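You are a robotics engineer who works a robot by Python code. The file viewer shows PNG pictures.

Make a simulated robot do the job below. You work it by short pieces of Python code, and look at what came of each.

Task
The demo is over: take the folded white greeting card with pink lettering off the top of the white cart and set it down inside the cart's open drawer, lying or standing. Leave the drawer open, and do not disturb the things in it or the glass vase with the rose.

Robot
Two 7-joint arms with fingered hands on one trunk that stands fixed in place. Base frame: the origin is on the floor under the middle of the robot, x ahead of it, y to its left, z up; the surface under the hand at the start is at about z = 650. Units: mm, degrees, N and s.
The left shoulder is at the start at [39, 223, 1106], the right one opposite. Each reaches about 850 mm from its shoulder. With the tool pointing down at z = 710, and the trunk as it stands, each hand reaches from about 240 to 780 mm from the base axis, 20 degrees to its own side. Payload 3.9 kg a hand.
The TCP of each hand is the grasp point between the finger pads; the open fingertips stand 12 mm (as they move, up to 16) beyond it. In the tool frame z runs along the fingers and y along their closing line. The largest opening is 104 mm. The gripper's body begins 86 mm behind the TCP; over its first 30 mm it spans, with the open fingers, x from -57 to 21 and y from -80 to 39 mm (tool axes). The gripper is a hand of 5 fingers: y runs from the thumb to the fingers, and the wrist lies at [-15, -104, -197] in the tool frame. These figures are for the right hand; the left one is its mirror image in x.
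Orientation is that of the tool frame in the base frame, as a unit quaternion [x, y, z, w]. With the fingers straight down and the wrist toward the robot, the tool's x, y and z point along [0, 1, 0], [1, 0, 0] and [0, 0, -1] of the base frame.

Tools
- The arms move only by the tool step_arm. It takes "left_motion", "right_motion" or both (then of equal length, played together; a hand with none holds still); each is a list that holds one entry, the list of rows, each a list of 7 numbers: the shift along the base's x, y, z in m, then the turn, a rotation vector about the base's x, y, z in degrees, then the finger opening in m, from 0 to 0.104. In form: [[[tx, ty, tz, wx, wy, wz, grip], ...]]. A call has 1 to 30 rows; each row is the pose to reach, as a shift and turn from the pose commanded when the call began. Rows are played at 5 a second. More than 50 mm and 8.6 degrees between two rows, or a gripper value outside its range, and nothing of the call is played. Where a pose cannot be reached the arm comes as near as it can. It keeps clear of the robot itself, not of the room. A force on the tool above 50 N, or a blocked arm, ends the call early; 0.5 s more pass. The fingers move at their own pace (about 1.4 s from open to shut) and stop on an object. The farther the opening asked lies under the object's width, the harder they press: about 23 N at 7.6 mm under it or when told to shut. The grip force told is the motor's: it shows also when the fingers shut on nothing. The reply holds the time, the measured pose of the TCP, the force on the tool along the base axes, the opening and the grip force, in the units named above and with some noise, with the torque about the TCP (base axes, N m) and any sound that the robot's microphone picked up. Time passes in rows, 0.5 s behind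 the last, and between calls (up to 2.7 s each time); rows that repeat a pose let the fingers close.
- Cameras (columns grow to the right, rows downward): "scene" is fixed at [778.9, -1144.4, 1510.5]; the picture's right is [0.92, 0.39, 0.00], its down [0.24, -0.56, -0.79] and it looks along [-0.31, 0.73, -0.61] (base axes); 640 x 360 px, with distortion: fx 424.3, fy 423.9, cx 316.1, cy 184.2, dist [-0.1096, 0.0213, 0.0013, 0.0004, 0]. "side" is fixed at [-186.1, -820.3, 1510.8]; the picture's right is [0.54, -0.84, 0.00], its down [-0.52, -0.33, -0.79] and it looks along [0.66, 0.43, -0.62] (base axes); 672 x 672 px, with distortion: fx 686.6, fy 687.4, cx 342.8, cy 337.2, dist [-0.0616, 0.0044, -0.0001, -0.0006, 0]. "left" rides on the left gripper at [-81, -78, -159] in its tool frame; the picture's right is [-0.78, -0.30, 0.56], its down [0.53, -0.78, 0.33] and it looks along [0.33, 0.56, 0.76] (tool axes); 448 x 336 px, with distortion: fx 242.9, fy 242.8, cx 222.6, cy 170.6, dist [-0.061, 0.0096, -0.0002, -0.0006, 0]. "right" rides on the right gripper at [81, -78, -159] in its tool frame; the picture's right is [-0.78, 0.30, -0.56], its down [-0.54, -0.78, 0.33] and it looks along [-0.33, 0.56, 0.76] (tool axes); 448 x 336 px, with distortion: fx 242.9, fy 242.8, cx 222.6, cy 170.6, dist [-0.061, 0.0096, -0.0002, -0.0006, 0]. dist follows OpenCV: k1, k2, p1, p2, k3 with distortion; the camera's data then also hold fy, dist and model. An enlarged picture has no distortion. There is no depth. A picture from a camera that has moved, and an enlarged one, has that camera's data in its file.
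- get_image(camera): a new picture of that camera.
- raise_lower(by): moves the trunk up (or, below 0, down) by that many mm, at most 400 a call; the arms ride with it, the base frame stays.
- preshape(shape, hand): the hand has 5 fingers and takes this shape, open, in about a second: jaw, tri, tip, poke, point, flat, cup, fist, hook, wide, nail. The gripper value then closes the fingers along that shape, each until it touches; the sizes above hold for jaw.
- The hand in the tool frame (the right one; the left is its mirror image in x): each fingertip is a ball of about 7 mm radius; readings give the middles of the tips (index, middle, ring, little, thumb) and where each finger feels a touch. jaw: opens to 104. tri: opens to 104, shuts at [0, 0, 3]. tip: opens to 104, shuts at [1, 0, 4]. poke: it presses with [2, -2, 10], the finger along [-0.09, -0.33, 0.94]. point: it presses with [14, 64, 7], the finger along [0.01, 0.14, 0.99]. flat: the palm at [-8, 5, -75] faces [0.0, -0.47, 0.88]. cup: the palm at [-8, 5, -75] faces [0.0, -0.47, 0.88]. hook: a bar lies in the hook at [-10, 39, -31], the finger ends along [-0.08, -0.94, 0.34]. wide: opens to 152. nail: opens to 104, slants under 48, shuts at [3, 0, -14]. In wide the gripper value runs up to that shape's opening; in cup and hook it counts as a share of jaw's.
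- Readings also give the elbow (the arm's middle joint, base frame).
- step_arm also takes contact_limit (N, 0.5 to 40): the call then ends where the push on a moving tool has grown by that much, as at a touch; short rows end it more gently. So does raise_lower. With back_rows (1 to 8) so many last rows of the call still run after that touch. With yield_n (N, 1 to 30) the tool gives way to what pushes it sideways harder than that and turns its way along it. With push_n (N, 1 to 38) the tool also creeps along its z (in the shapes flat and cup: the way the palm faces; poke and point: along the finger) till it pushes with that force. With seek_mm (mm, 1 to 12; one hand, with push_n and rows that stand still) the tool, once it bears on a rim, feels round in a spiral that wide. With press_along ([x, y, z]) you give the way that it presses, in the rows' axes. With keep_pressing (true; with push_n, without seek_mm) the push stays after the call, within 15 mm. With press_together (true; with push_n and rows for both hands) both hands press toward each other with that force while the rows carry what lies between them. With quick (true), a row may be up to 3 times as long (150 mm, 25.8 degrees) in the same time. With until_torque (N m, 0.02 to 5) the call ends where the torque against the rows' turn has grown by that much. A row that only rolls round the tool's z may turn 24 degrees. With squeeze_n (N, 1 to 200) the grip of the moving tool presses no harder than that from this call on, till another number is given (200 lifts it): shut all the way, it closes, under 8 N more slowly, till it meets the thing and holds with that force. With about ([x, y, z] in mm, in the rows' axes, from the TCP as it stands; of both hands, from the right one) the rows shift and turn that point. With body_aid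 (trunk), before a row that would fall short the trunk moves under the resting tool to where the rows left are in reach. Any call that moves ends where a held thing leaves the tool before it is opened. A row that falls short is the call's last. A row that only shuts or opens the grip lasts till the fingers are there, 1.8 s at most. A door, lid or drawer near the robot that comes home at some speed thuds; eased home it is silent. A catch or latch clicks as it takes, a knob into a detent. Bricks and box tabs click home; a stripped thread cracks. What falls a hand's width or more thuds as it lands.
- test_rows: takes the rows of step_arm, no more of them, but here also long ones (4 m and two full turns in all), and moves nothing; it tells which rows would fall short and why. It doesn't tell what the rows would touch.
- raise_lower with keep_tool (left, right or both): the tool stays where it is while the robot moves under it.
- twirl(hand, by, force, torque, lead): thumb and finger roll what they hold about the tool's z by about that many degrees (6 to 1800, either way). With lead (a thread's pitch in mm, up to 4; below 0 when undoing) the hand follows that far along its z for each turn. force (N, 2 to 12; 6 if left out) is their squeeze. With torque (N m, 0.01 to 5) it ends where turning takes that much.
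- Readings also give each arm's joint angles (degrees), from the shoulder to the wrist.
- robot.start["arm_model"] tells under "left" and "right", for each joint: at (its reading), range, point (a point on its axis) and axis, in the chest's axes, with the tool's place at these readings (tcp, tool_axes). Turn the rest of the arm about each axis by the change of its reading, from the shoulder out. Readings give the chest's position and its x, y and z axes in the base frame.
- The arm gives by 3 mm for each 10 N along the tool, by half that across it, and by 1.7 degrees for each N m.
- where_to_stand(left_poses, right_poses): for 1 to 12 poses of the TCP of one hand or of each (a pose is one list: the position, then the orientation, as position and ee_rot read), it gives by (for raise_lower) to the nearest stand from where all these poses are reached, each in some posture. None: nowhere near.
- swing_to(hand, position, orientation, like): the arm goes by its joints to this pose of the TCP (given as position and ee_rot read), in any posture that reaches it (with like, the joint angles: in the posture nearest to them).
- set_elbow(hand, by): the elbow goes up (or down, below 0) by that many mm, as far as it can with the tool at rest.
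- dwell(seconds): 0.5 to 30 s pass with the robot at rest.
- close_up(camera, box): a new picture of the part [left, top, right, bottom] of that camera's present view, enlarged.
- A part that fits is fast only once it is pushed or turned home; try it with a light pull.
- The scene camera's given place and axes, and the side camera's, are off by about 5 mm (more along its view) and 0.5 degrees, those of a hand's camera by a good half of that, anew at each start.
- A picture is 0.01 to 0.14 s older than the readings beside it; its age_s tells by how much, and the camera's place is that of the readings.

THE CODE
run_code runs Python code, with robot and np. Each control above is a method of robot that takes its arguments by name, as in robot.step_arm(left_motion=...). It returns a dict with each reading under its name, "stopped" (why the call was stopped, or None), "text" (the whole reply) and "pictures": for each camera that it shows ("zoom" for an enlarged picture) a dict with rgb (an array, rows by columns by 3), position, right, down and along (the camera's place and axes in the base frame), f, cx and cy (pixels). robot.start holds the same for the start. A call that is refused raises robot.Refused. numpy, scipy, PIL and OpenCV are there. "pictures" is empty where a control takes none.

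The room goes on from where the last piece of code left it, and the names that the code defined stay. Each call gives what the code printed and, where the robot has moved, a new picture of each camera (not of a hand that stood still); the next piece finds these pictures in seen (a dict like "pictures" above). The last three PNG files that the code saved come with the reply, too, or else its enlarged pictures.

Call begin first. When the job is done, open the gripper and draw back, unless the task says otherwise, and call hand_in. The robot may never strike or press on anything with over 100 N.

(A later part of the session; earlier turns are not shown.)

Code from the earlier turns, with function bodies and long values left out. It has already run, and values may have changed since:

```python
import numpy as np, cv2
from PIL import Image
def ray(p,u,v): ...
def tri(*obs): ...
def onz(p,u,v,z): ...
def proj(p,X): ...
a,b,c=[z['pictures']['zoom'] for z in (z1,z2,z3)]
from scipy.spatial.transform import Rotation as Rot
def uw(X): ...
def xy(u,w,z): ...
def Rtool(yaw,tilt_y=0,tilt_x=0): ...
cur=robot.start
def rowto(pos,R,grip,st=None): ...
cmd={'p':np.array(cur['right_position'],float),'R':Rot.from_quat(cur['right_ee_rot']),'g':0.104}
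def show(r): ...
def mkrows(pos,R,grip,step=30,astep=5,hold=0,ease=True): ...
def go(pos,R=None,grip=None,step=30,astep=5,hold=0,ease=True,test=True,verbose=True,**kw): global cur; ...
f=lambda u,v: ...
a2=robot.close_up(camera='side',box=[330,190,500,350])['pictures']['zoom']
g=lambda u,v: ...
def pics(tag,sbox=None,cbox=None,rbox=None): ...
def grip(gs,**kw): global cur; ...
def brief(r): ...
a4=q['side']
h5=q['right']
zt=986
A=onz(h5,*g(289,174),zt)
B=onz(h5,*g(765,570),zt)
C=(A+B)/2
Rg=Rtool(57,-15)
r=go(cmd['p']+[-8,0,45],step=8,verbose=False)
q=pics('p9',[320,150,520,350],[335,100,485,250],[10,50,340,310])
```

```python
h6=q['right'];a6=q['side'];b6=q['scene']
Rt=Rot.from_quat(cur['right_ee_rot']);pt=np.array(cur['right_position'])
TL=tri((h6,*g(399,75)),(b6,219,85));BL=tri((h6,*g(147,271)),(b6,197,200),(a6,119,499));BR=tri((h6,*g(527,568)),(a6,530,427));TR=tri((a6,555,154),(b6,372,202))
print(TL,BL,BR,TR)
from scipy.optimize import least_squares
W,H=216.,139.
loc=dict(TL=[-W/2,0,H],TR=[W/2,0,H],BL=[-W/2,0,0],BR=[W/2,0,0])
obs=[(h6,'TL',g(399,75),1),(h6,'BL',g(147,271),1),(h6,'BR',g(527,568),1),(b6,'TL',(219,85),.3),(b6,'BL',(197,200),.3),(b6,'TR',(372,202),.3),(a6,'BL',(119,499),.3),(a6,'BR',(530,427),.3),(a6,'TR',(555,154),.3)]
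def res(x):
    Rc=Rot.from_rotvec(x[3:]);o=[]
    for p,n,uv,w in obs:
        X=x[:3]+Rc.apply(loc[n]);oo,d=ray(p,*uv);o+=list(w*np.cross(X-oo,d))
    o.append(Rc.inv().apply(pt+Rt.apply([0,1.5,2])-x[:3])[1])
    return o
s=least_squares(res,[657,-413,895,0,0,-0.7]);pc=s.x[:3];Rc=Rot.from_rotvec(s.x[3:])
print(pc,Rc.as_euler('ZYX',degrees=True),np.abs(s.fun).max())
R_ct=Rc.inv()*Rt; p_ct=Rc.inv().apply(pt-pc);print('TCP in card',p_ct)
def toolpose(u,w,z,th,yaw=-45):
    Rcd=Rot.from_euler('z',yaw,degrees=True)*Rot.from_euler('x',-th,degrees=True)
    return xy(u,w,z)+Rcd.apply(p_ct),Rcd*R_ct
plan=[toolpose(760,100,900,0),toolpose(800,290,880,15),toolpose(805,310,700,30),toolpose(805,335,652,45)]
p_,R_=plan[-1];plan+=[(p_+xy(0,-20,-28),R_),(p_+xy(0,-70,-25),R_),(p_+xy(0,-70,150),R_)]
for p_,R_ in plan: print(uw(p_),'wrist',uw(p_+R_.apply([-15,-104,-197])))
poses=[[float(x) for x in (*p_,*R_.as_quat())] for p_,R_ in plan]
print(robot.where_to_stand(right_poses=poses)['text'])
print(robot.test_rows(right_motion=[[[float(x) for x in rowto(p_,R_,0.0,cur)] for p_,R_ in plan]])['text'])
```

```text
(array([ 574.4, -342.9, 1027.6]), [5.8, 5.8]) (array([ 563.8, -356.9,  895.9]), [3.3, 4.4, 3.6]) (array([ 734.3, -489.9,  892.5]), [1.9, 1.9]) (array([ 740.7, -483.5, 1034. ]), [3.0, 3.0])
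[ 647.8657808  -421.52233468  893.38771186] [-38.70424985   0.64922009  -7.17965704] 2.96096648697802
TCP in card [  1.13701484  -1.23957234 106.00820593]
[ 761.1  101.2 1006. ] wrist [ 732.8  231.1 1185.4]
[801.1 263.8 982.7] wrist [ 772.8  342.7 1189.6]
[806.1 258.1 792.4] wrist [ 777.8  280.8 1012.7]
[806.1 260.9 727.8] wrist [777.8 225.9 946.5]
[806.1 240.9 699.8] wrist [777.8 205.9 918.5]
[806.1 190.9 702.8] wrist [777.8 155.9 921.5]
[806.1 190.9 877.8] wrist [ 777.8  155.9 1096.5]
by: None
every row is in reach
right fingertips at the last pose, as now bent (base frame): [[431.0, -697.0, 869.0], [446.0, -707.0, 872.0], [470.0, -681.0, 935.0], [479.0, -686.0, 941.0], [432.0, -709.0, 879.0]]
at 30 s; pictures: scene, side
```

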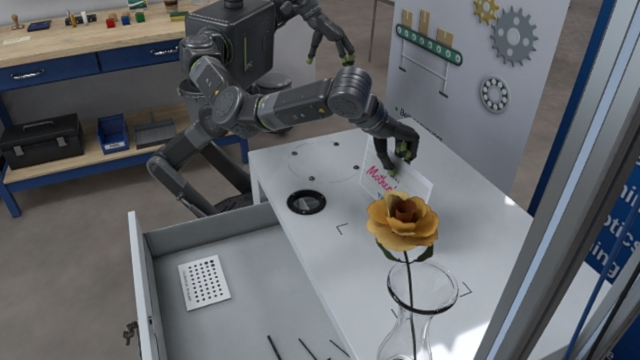

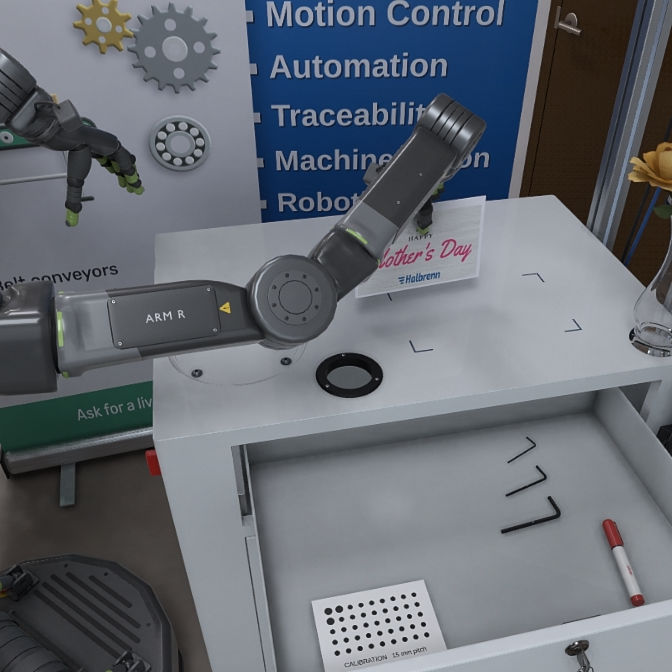

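```python
p_,R_=toolpose(740,100,900,5)
r=go(p_,R_,0.0,step=20,astep=3,verbose=False);brief(r)
if r and not r['stopped']:
    p_,R_=toolpose(790,280,860,18)
    r=go(p_,R_,0.0,step=20,astep=3,verbose=False);brief(r)
```

```text
time: 34.8
right_position: [459.0, -588.6, 1006.8]
right_ee_rot: [0.335, 0.932, -0.03, 0.136]
right_ft_force: [0.1, -0.8, 0.5]
right_moment: [-0.03, -0.01, 0.02]
right_opening: 5.5
right_grasp_force: 8.9
right_shape: tri
right_fingertips: [[9.6, 8.5, 3.6], [-8.5, 6.2, 2.8], [-26.5, -4.3, -65.7], [-37.1, -5.8, -69.8], [0.6, -4.8, 1.0]]
right_touch: [[9.3, 3.0, 2.3], [-9.1, 1.4, 1.9], -, -, [0.7, 0.9, 1.9]]
right_joint angles: [53.2, 80.1, -18.6, 70.7, 102.9, -85.1, -67.9]
right_elbow: [101.2, -545.4, 1078.4]
right joints allow a turn about the tool's z of: [50.0, -40.0]
chest position: [2.1, -2.3, 1107.8]
time: 38.0
right_position: [383.2, -734.0, 960.5]
right_ee_rot: [0.317, 0.935, -0.132, 0.085]
right_ft_force: [0.0, 0.2, -0.2]
right_moment: [-0.03, -0.02, 0.0]
right_opening: 5.5
right_grasp_force: 8.8
right_shape: tri
right_fingertips: [[9.6, 8.5, 3.6], [-8.5, 6.2, 2.8], [-26.5, -4.3, -65.7], [-37.1, -5.8, -69.8], [0.6, -4.8, 1.0]]
right_touch: [[7.4, 3.4, 2.5], [-9.4, 0.6, 2.2], -, -, [1.2, 0.5, 2.1]]
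right_joint angles: [70.9, 75.7, -24.3, 39.4, 80.3, -99.5, -96.6]
right_elbow: [126.3, -538.0, 1082.8]
right joints allow a turn about the tool's z of: [90.0, -10.0]
chest position: [2.0, -2.7, 1107.8]
at 38 s; pictures: scene, right, side
```

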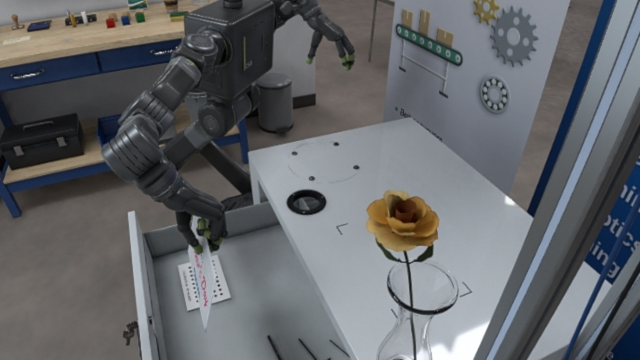

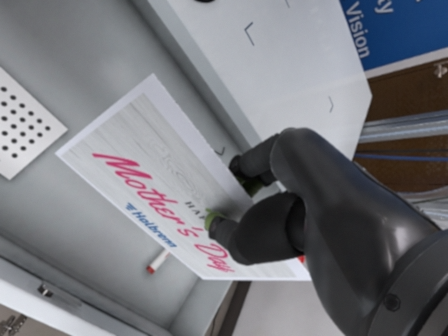

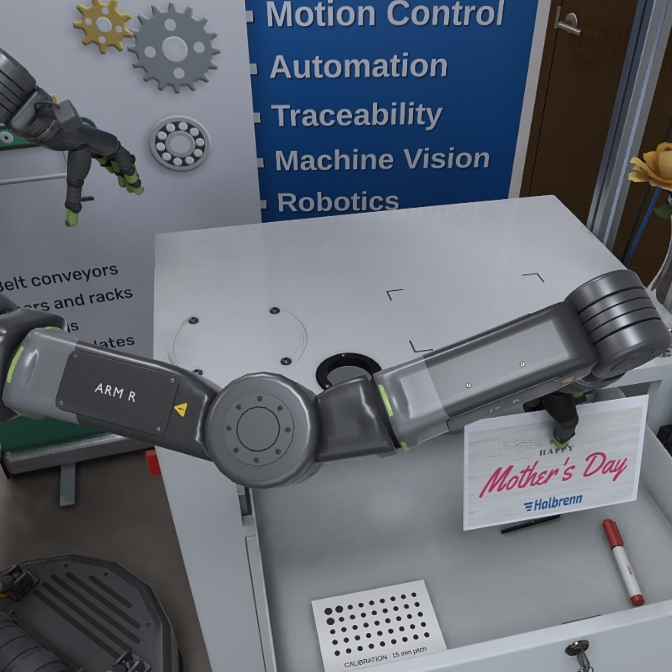

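```python
hc=seen['right']
print('marker end',uw(onz(hc,150,270,658)),'plate corners',uw(onz(hc,68,130,652)),uw(onz(hc,10,179,652)))
p_,R_=toolpose(803,310,700,35)
r=go(p_,R_,0.0,step=20,astep=3,verbose=False,contact_limit=6);brief(r)
q=pics('p10',[380,400,672,672],[110,200,370,360],None)
```

```text
marker end [946.7 302.4 658. ] plate corners [669.9 204.2 652. ] [668.9 312.9 652. ]
time: 45.8
right_position: [390.5, -745.2, 788.6]
right_ee_rot: [0.292, 0.919, -0.264, 0.023]
right_ft_force: [0.4, -0.8, -0.3]
right_moment: [0.09, 0.0, 0.02]
right_opening: 4.3
right_grasp_force: 8.9
right_shape: tri
right_fingertips: [[7.3, 8.3, 4.3], [-8.5, 6.2, 2.8], [-26.5, -4.3, -65.7], [-37.1, -5.8, -69.8], [0.6, -4.8, 1.0]]
right_touch: [[8.9, 2.9, 2.6], [-7.4, 1.5, 1.5], -, -, [0.0, 0.3, 3.0]]
right_joint angles: [49.8, 69.8, -31.0, 40.1, 78.8, -77.7, -96.7]
right_elbow: [137.8, -526.1, 1030.0]
right joints allow a turn about the tool's z of: [50.0, -10.0]
chest position: [2.1, -2.6, 1107.9]
at 46 s; pictures: scene, right, side, p10_side.png, p10_scene.png
```

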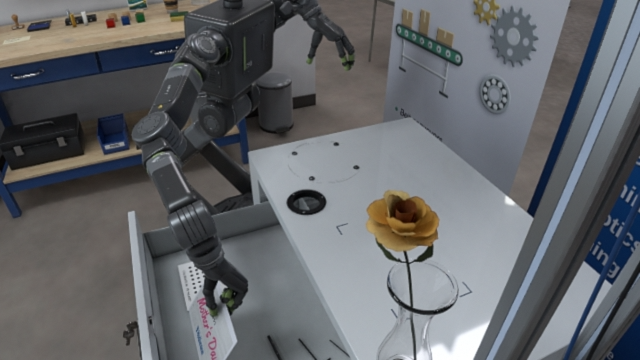

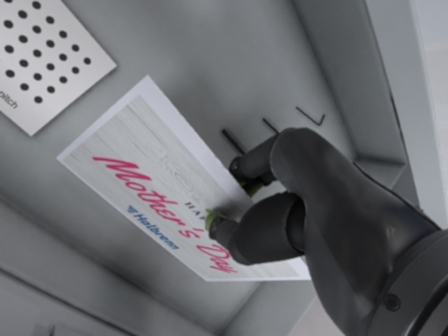

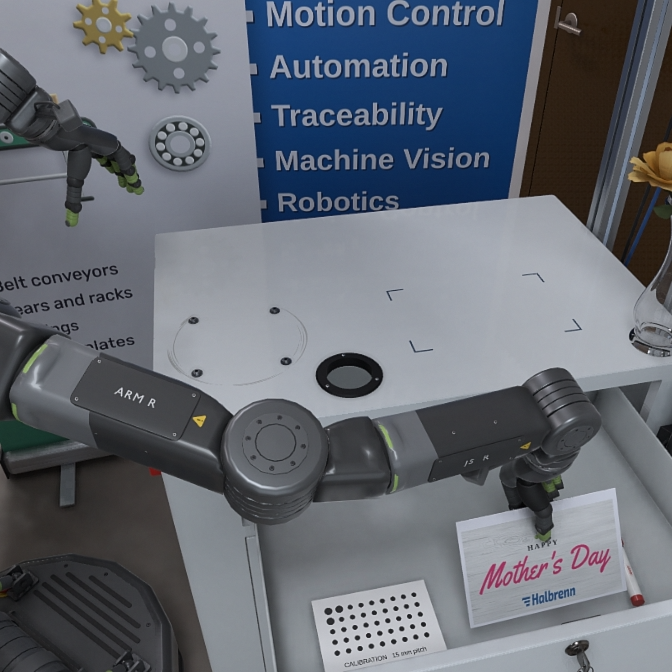

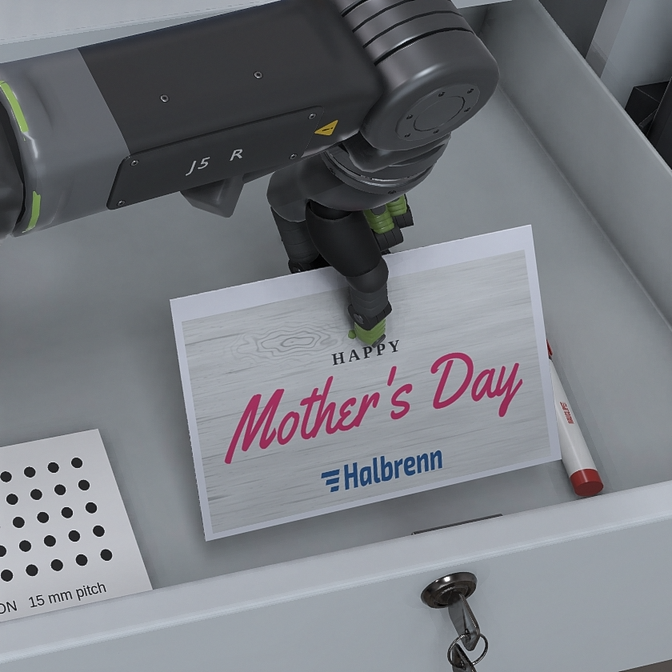

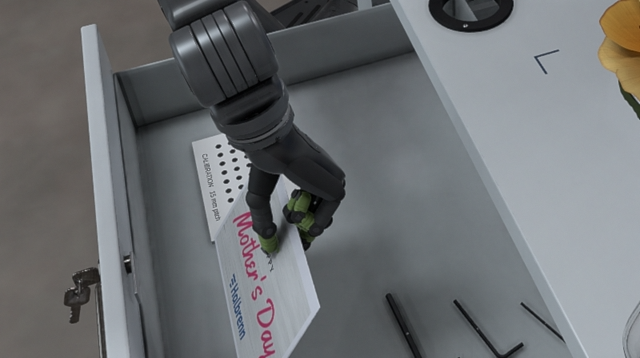

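```python
a7=q['side'];b7=q['scene'];hc=seen['right']
for n,o in dict(TL=[(a7,170,299),(hc,148,75)],BL=[(a7,205,541),(hc,56,158)],BR=[(a7,561,459),(hc,206,281)],TR=[(a7,531,224),(b7,320,307)]).items():
    X,e=tri(*o);print(n,uw(X),e)
p_,R_=toolpose(802,336,656,48)
r=go(p_,R_,0.0,step=10,astep=2,verbose=False,contact_limit=3);brief(r)
q=pics('p11',[380,400,672,672],[110,200,370,360],[10,50,340,310])
```

```text
TL [692.9 231.6 817. ] [0.0, 0.0]
BL [698.3 309.4 700.2] [0.1, 0.1]
BR [912.7 310.7 709.6] [0.9, 0.9]
TR [910.1 229.2 822.4] [0.1, 0.1]
time: 48.9
right_position: [385.2, -749.5, 727.3]
right_ee_rot: [0.267, 0.894, -0.358, -0.027]
right_ft_force: [0.8, 0.2, -0.5]
right_moment: [0.03, -0.02, -0.03]
right_opening: 3.8
right_grasp_force: 9.1
right_shape: tri
right_fingertips: [[8.2, 7.1, 3.4], [-8.5, 6.2, 2.8], [-26.5, -4.3, -65.7], [-37.1, -5.8, -69.8], [0.6, -4.8, 1.0]]
right_touch: [[9.8, 1.2, 2.4], [-7.8, 0.8, 2.2], -, -, [1.2, 0.7, 1.4]]
right_joint angles: [50.3, 63.2, -37.5, 36.1, 66.6, -72.2, -93.0]
right_elbow: [160.4, -509.0, 1001.7]
right joints allow a turn about the tool's z of: [190.0, -10.0]
chest position: [2.4, -2.5, 1107.9]
at 49 s; pictures: scene, right, side, p11_side.png, p11_scene.png, p11_right.png
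```

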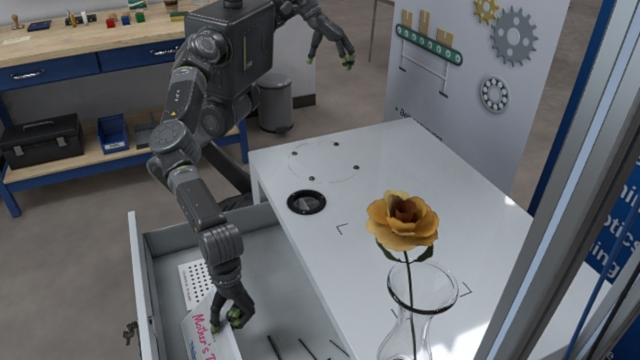

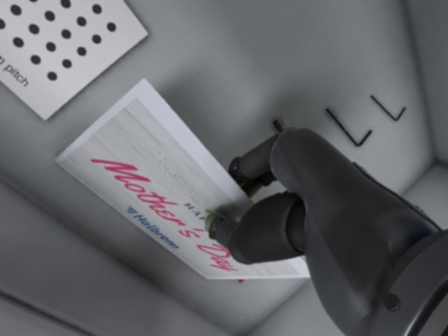

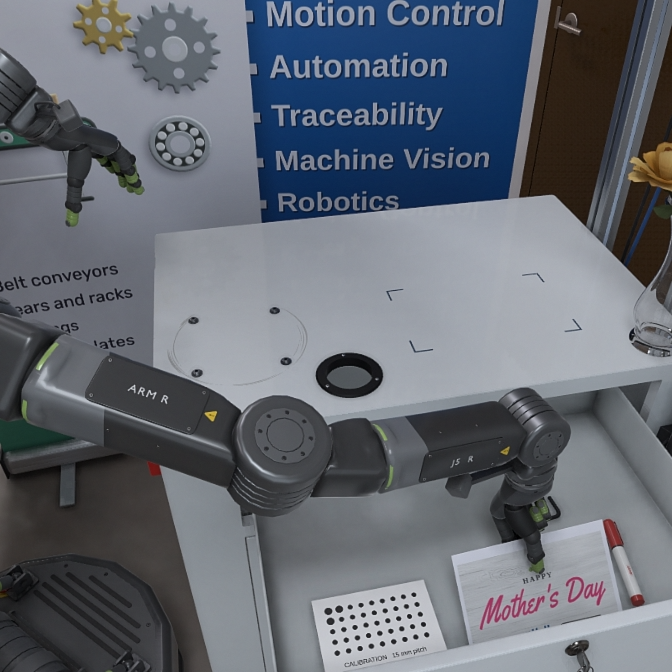

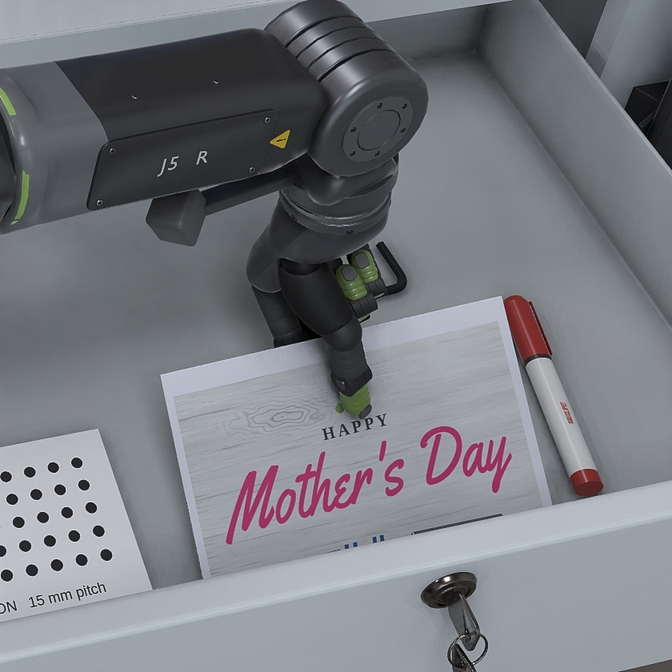

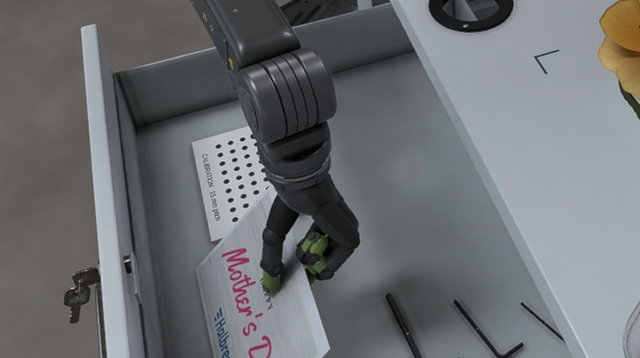

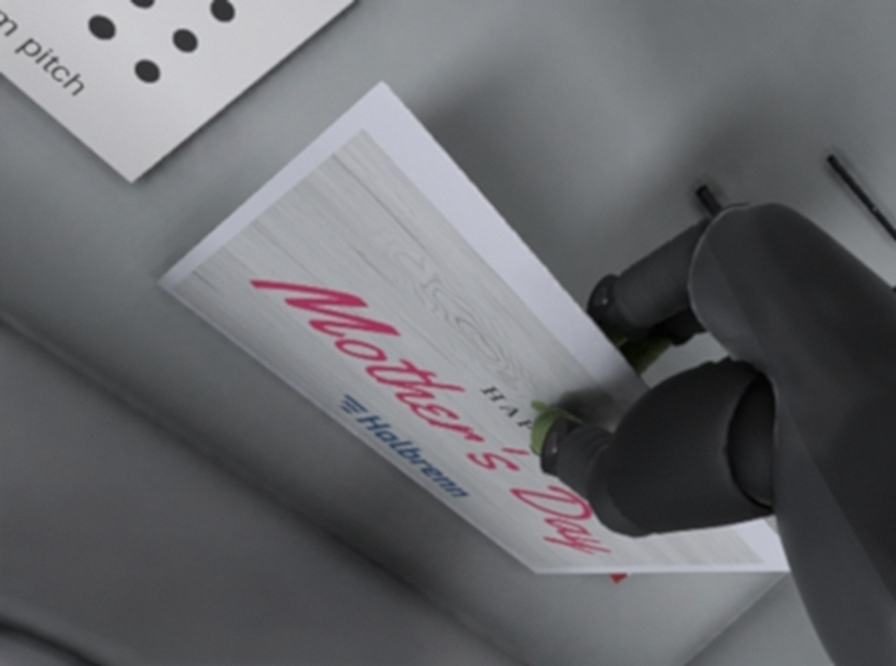

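```python
r=go(cmd['p']+[0,0,-7],grip=0.0,step=3,verbose=False,contact_limit=2.5);brief(r)
r=grip([0.008,0.012,0.016,0.02,0.025,0.03,0.03])
q=pics('p12',[380,400,672,672],[110,200,370,360],[10,50,340,310])
```

```text
time: 50.1
right_position: [386.4, -748.8, 719.7]
right_ee_rot: [0.268, 0.894, -0.358, -0.027]
right_ft_force: [0.2, -0.4, 0.6]
right_moment: [-0.01, -0.02, -0.02]
right_opening: 2.8
right_grasp_force: 9.2
right_shape: tri
right_fingertips: [[8.2, 7.1, 3.4], [-7.8, 6.7, 3.8], [-26.5, -4.3, -65.7], [-37.1, -5.8, -69.8], [0.6, -4.8, 1.0]]
right_touch: [[9.0, 1.6, 3.2], [-7.7, 2.0, 3.0], -, -, [0.8, 1.3, 2.1]]
right_joint angles: [50.6, 62.1, -37.5, 34.2, 66.4, -71.2, -94.0]
right_elbow: [167.0, -508.1, 998.7]
right joints allow a turn about the tool's z of: [180.0, -10.0]
chest position: [2.3, -2.4, 1107.9]
time: 53.1
right_position: [385.9, -748.6, 719.7]
right_ee_rot: [0.268, 0.894, -0.358, -0.027]
right_ft_force: [-0.3, 0.6, 1.0]
right_mean force: [-0.19, -0.17, -0.18]
right_moment: [0.01, 0.0, 0.02]
right_opening: 30.4
right_grasp_force: 0.0
right_shape: tri
right_fingertips: [[9.4, 21.7, 4.2], [-9.1, 21.7, 3.9], [-25.5, -6.4, -55.6], [-37.2, -7.7, -61.9], [-0.3, -23.8, 2.6]]
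right_joint angles: [50.3, 62.3, -37.5, 34.6, 66.5, -71.2, -93.7]
right_elbow: [164.5, -507.1, 998.1]
right joints allow a turn about the tool's z of: [180.0, -10.0]
at 53 s; pictures: scene, right, side, p12_side.png, p12_scene.png, p12_right.png
```

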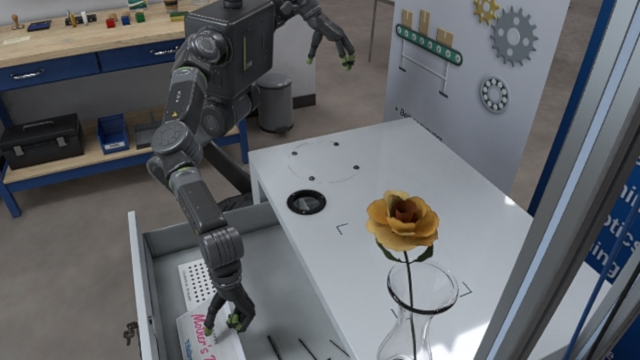

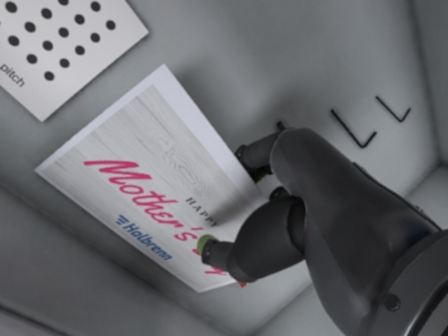

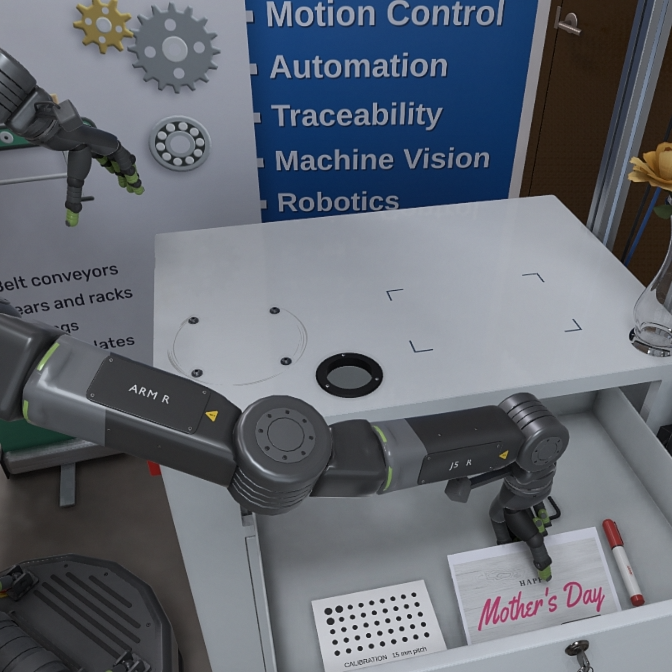

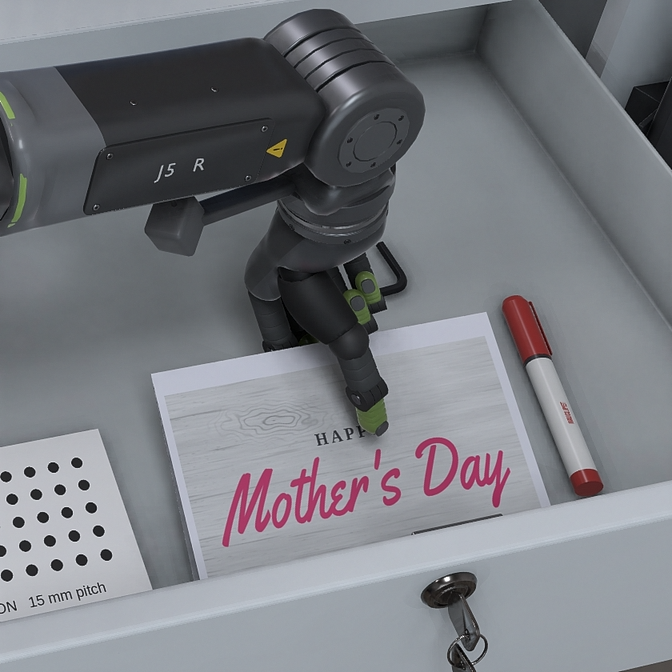

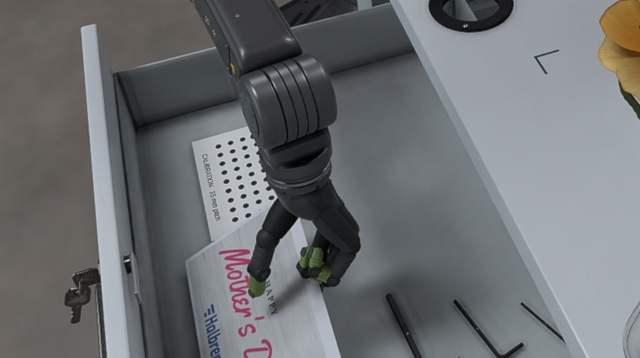

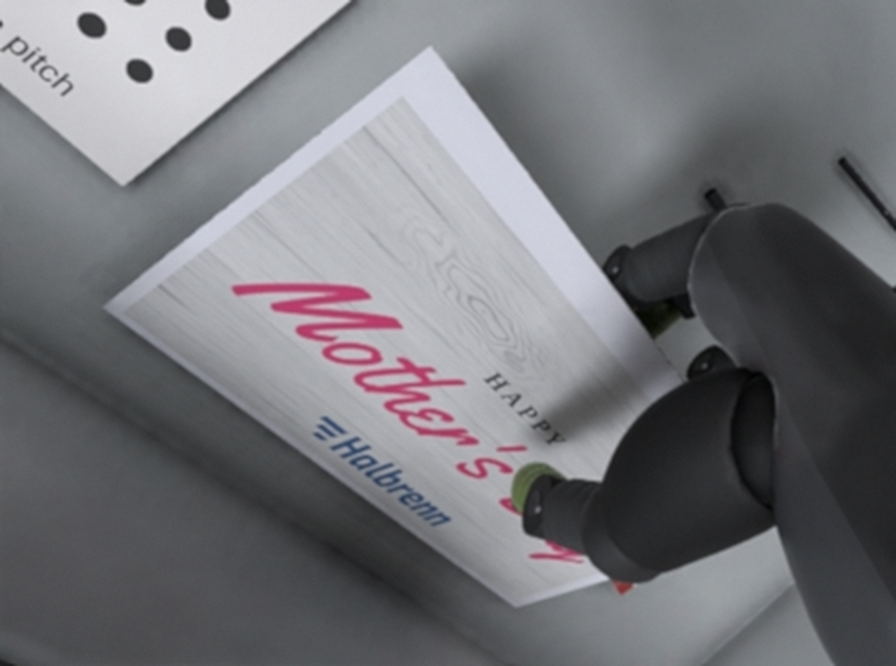

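```python
r=go(cmd['p']+xy(0,-14,-19),grip=0.042,step=4,verbose=False,contact_limit=2.5);brief(r)
q=pics('p13',None,[110,200,370,360],None)
if not r['stopped']:
    r=go(cmd['p']+xy(0,-42,0),grip=0.042,step=6,verbose=False,contact_limit=2.5);brief(r)
q=pics('p14',[380,400,672,672],[110,200,370,360],None)
```

```text
time: 55.6
right_position: [394.9, -739.0, 701.4]
right_ee_rot: [0.268, 0.894, -0.358, -0.027]
right_ft_force: [0.2, 0.7, 0.1]
right_moment: [0.01, 0.02, 0.0]
right_opening: 41.5
right_grasp_force: 0.0
right_shape: tri
right_fingertips: [[8.9, 27.7, 3.8], [-9.4, 27.7, 4.1], [-25.5, -6.4, -55.6], [-37.2, -7.7, -61.9], [1.1, -29.0, 3.0]]
right_joint angles: [51.2, 59.2, -38.0, 31.5, 65.1, -69.4, -93.9]
right_elbow: [176.0, -499.7, 993.1]
right joints allow a turn about the tool's z of: [170.0, 0.0]
chest position: [2.4, -2.4, 1107.9]
time: 58.3
right_position: [425.3, -709.2, 701.6]
right_ee_rot: [0.268, 0.894, -0.358, -0.027]
right_ft_force: [0.2, -0.3, 0.5]
right_moment: [0.02, -0.04, -0.01]
right_opening: 41.5
right_grasp_force: 0.1
right_shape: tri
right_fingertips: [[8.9, 27.7, 3.8], [-9.4, 27.7, 4.1], [-25.5, -6.4, -55.6], [-37.2, -7.7, -61.9], [1.1, -29.0, 3.0]]
right_joint angles: [53.0, 56.6, -39.2, 34.2, 62.2, -70.7, -88.5]
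right_elbow: [189.7, -487.7, 987.1]
right joints allow a turn about the tool's z of: [170.0, -10.0]
chest position: [2.5, -2.2, 1107.9]
at 58 s; pictures: scene, right, side, p13_scene.png, p14_side.png, p14_scene.png
```

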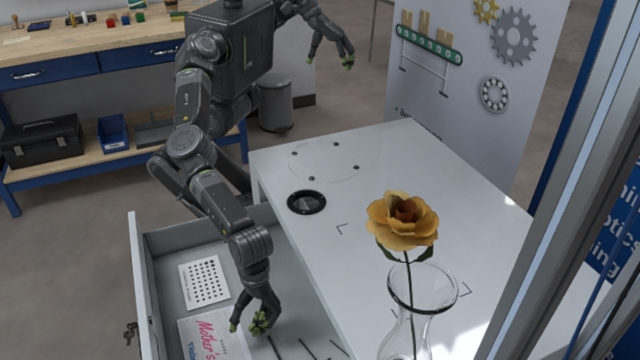

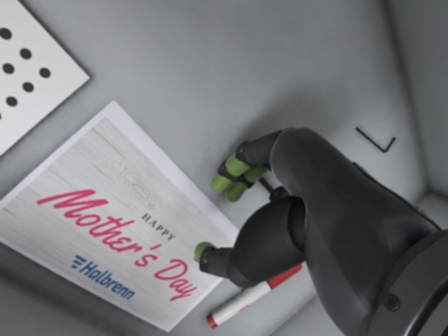

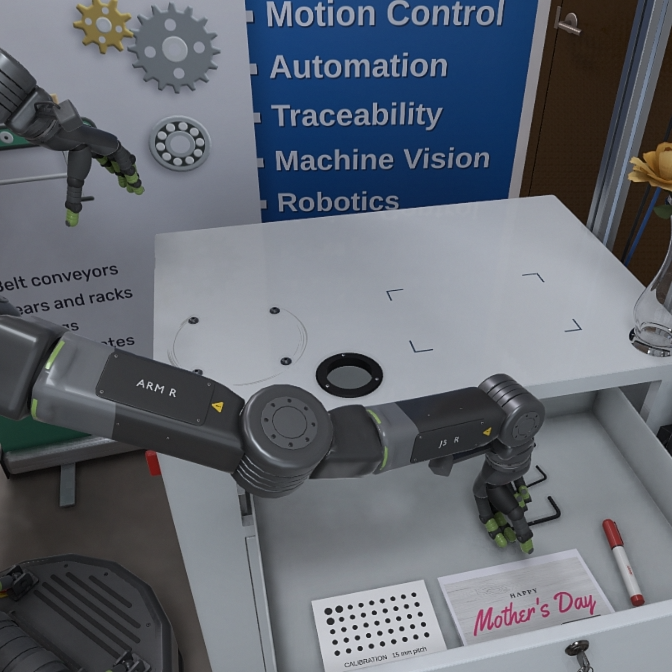

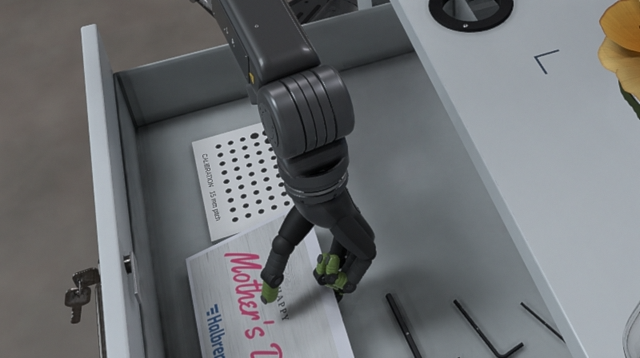

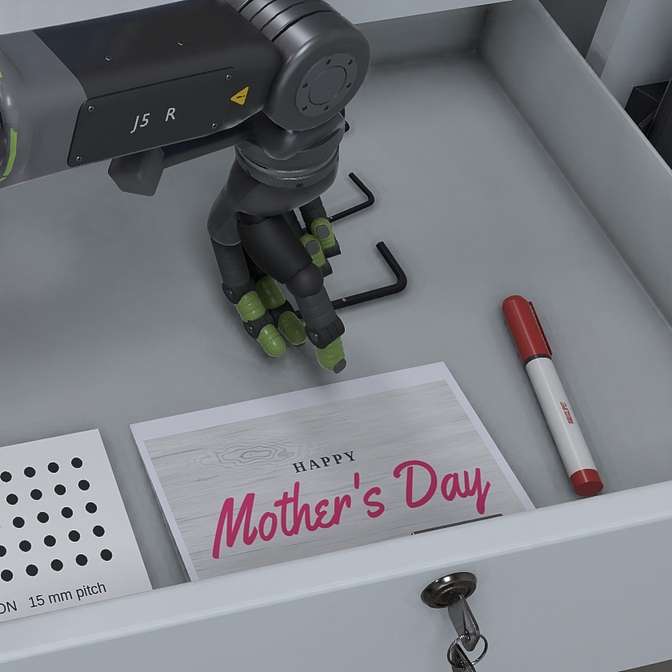

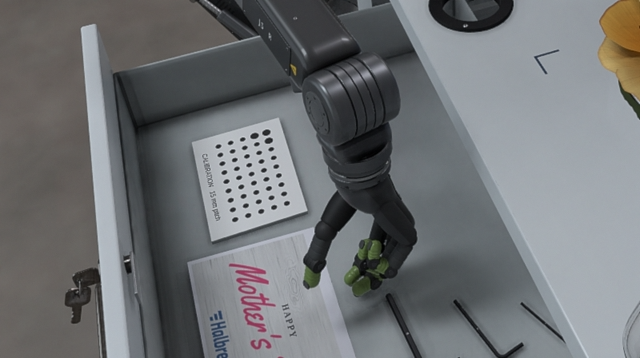

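```python
r=go(cmd['p']+xy(-5,5,60),grip=0.042,step=15,verbose=False,contact_limit=4);print(r['stopped'])
if not r['stopped']:
    r=go(xy(740,215,980),Rtool(50,-15,-15) if False else cmd['R'],grip=0.042,step=30,verbose=False);print(r and r['stopped'])
    hv=r['pictures']['right'];Image.fromarray(hv['rgb']).resize((896,672),Image.LANCZOS).save('hv.png')
    r=go([380,-470,1080],Rtool(35,-10),grip=0.104,step=35,verbose=False)
    if r: brief(r)
e0=robot.close_up(camera='side',box=[200,360,672,672])['pictures']['zoom']
e1=robot.close_up(camera='scene',box=[100,170,420,360])['pictures']['zoom']
Image.fromarray(np.hstack([d0['rgb'],e0['rgb']])).save('cmp_side.png')
Image.fromarray(np.hstack([d1['rgb'],e1['rgb']])).save('cmp_scene.png')
```

```text
None
None
Traceback (most recent call last):
  File "code24", line 5, in <module>
    hv=r['pictures']['right'];Image.fromarray(hv['rgb']).resize((896,672),Image.LANCZOS).save('hv.png')
       ~~~~~~~~~~~~~^^^^^^^^^
KeyError: 'right'
at 64 s; pictures: scene, right, side
```

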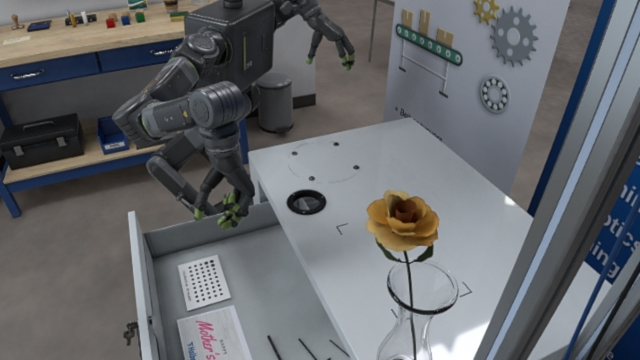

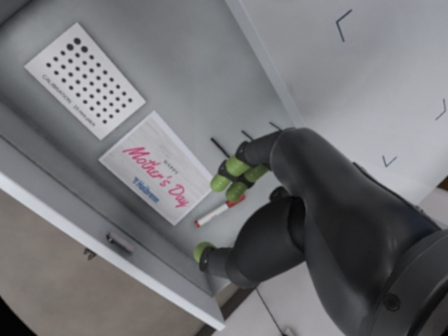

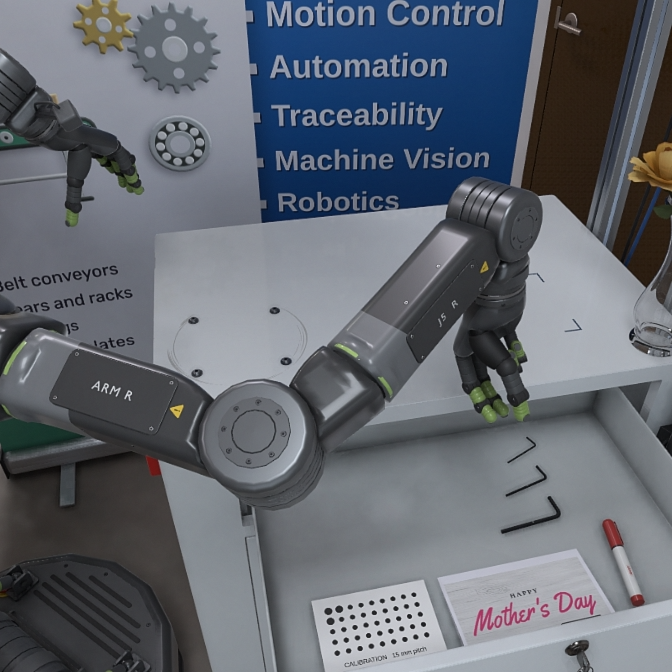

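```python
r=go([380,-470,1080],Rtool(35,-10),grip=0.104,step=35,verbose=False)
if r: brief(r)
e0=robot.close_up(camera='side',box=[200,360,672,672])['pictures']['zoom']
e1=robot.close_up(camera='scene',box=[100,170,420,360])['pictures']['zoom']
Image.fromarray(np.hstack([d0['rgb'],e0['rgb']])).save('cmp_side.png')
Image.fromarray(np.hstack([d1['rgb'],e1['rgb']])).save('cmp_scene.png')
```

```text
time: 67.7
right_position: [378.3, -469.5, 1080.4]
right_ee_rot: [0.459, 0.884, -0.042, 0.08]
right_ft_force: [1.1, -0.5, -0.4]
right_moment: [0.02, -0.04, 0.02]
right_opening: 97.9
right_grasp_force: 0.0
right_shape: tri
right_fingertips: [[9.6, 55.7, 4.1], [-8.4, 58.6, 3.9], [-25.3, -7.1, -56.3], [-37.2, -7.7, -61.9], [0.1, -59.9, 1.6]]
right_joint angles: [61.7, 99.2, -27.0, 105.5, 109.5, -78.6, -25.3]
right_elbow: [14.3, -546.2, 1141.1]
right joints allow a turn about the tool's z of: [200.0, -50.0]
chest position: [0.6, -2.3, 1107.3]
at 68 s; pictures: scene, right, side, cmp_side.png, cmp_scene.png
```

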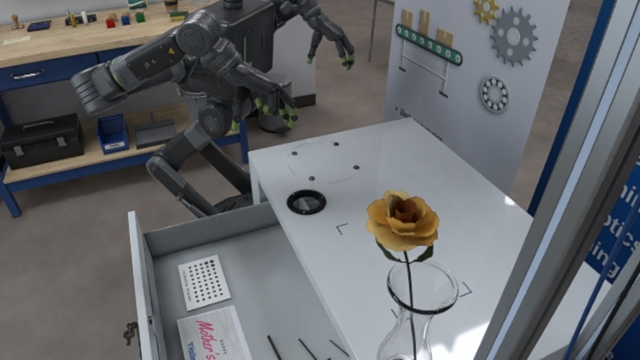

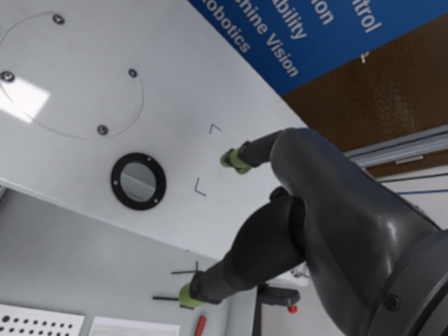

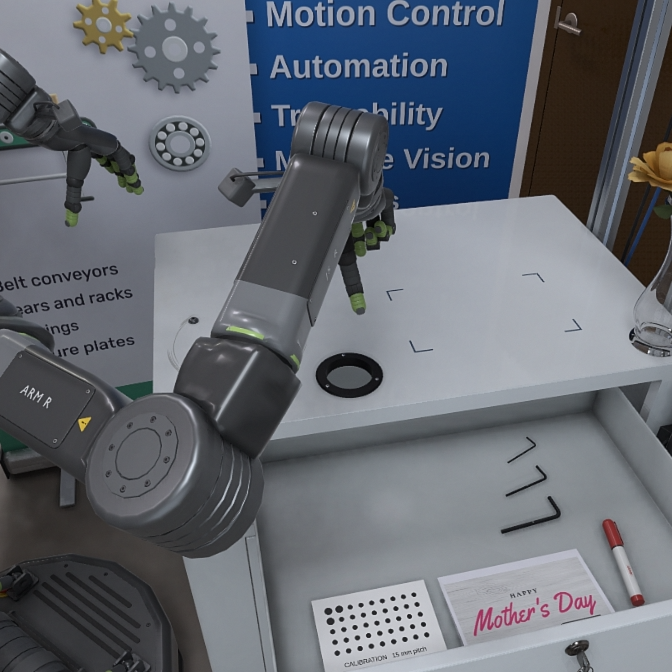

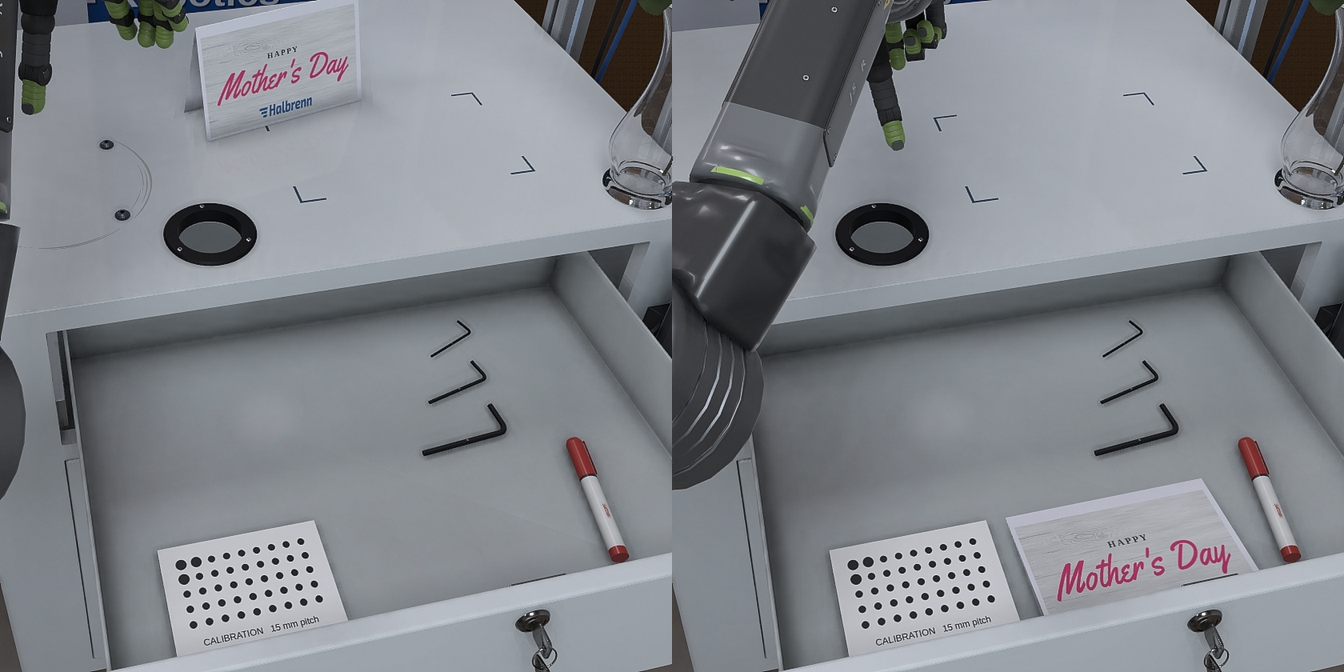

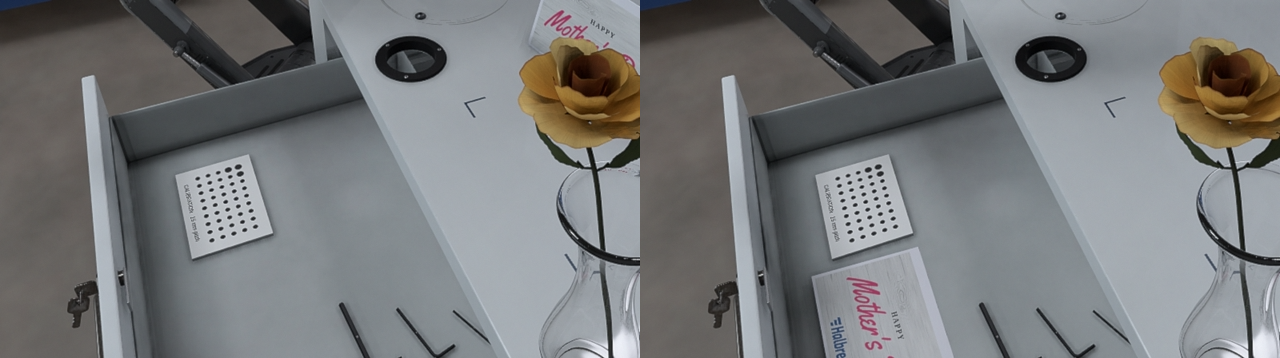

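Request:
hand_in()

```text
Handed in.
```

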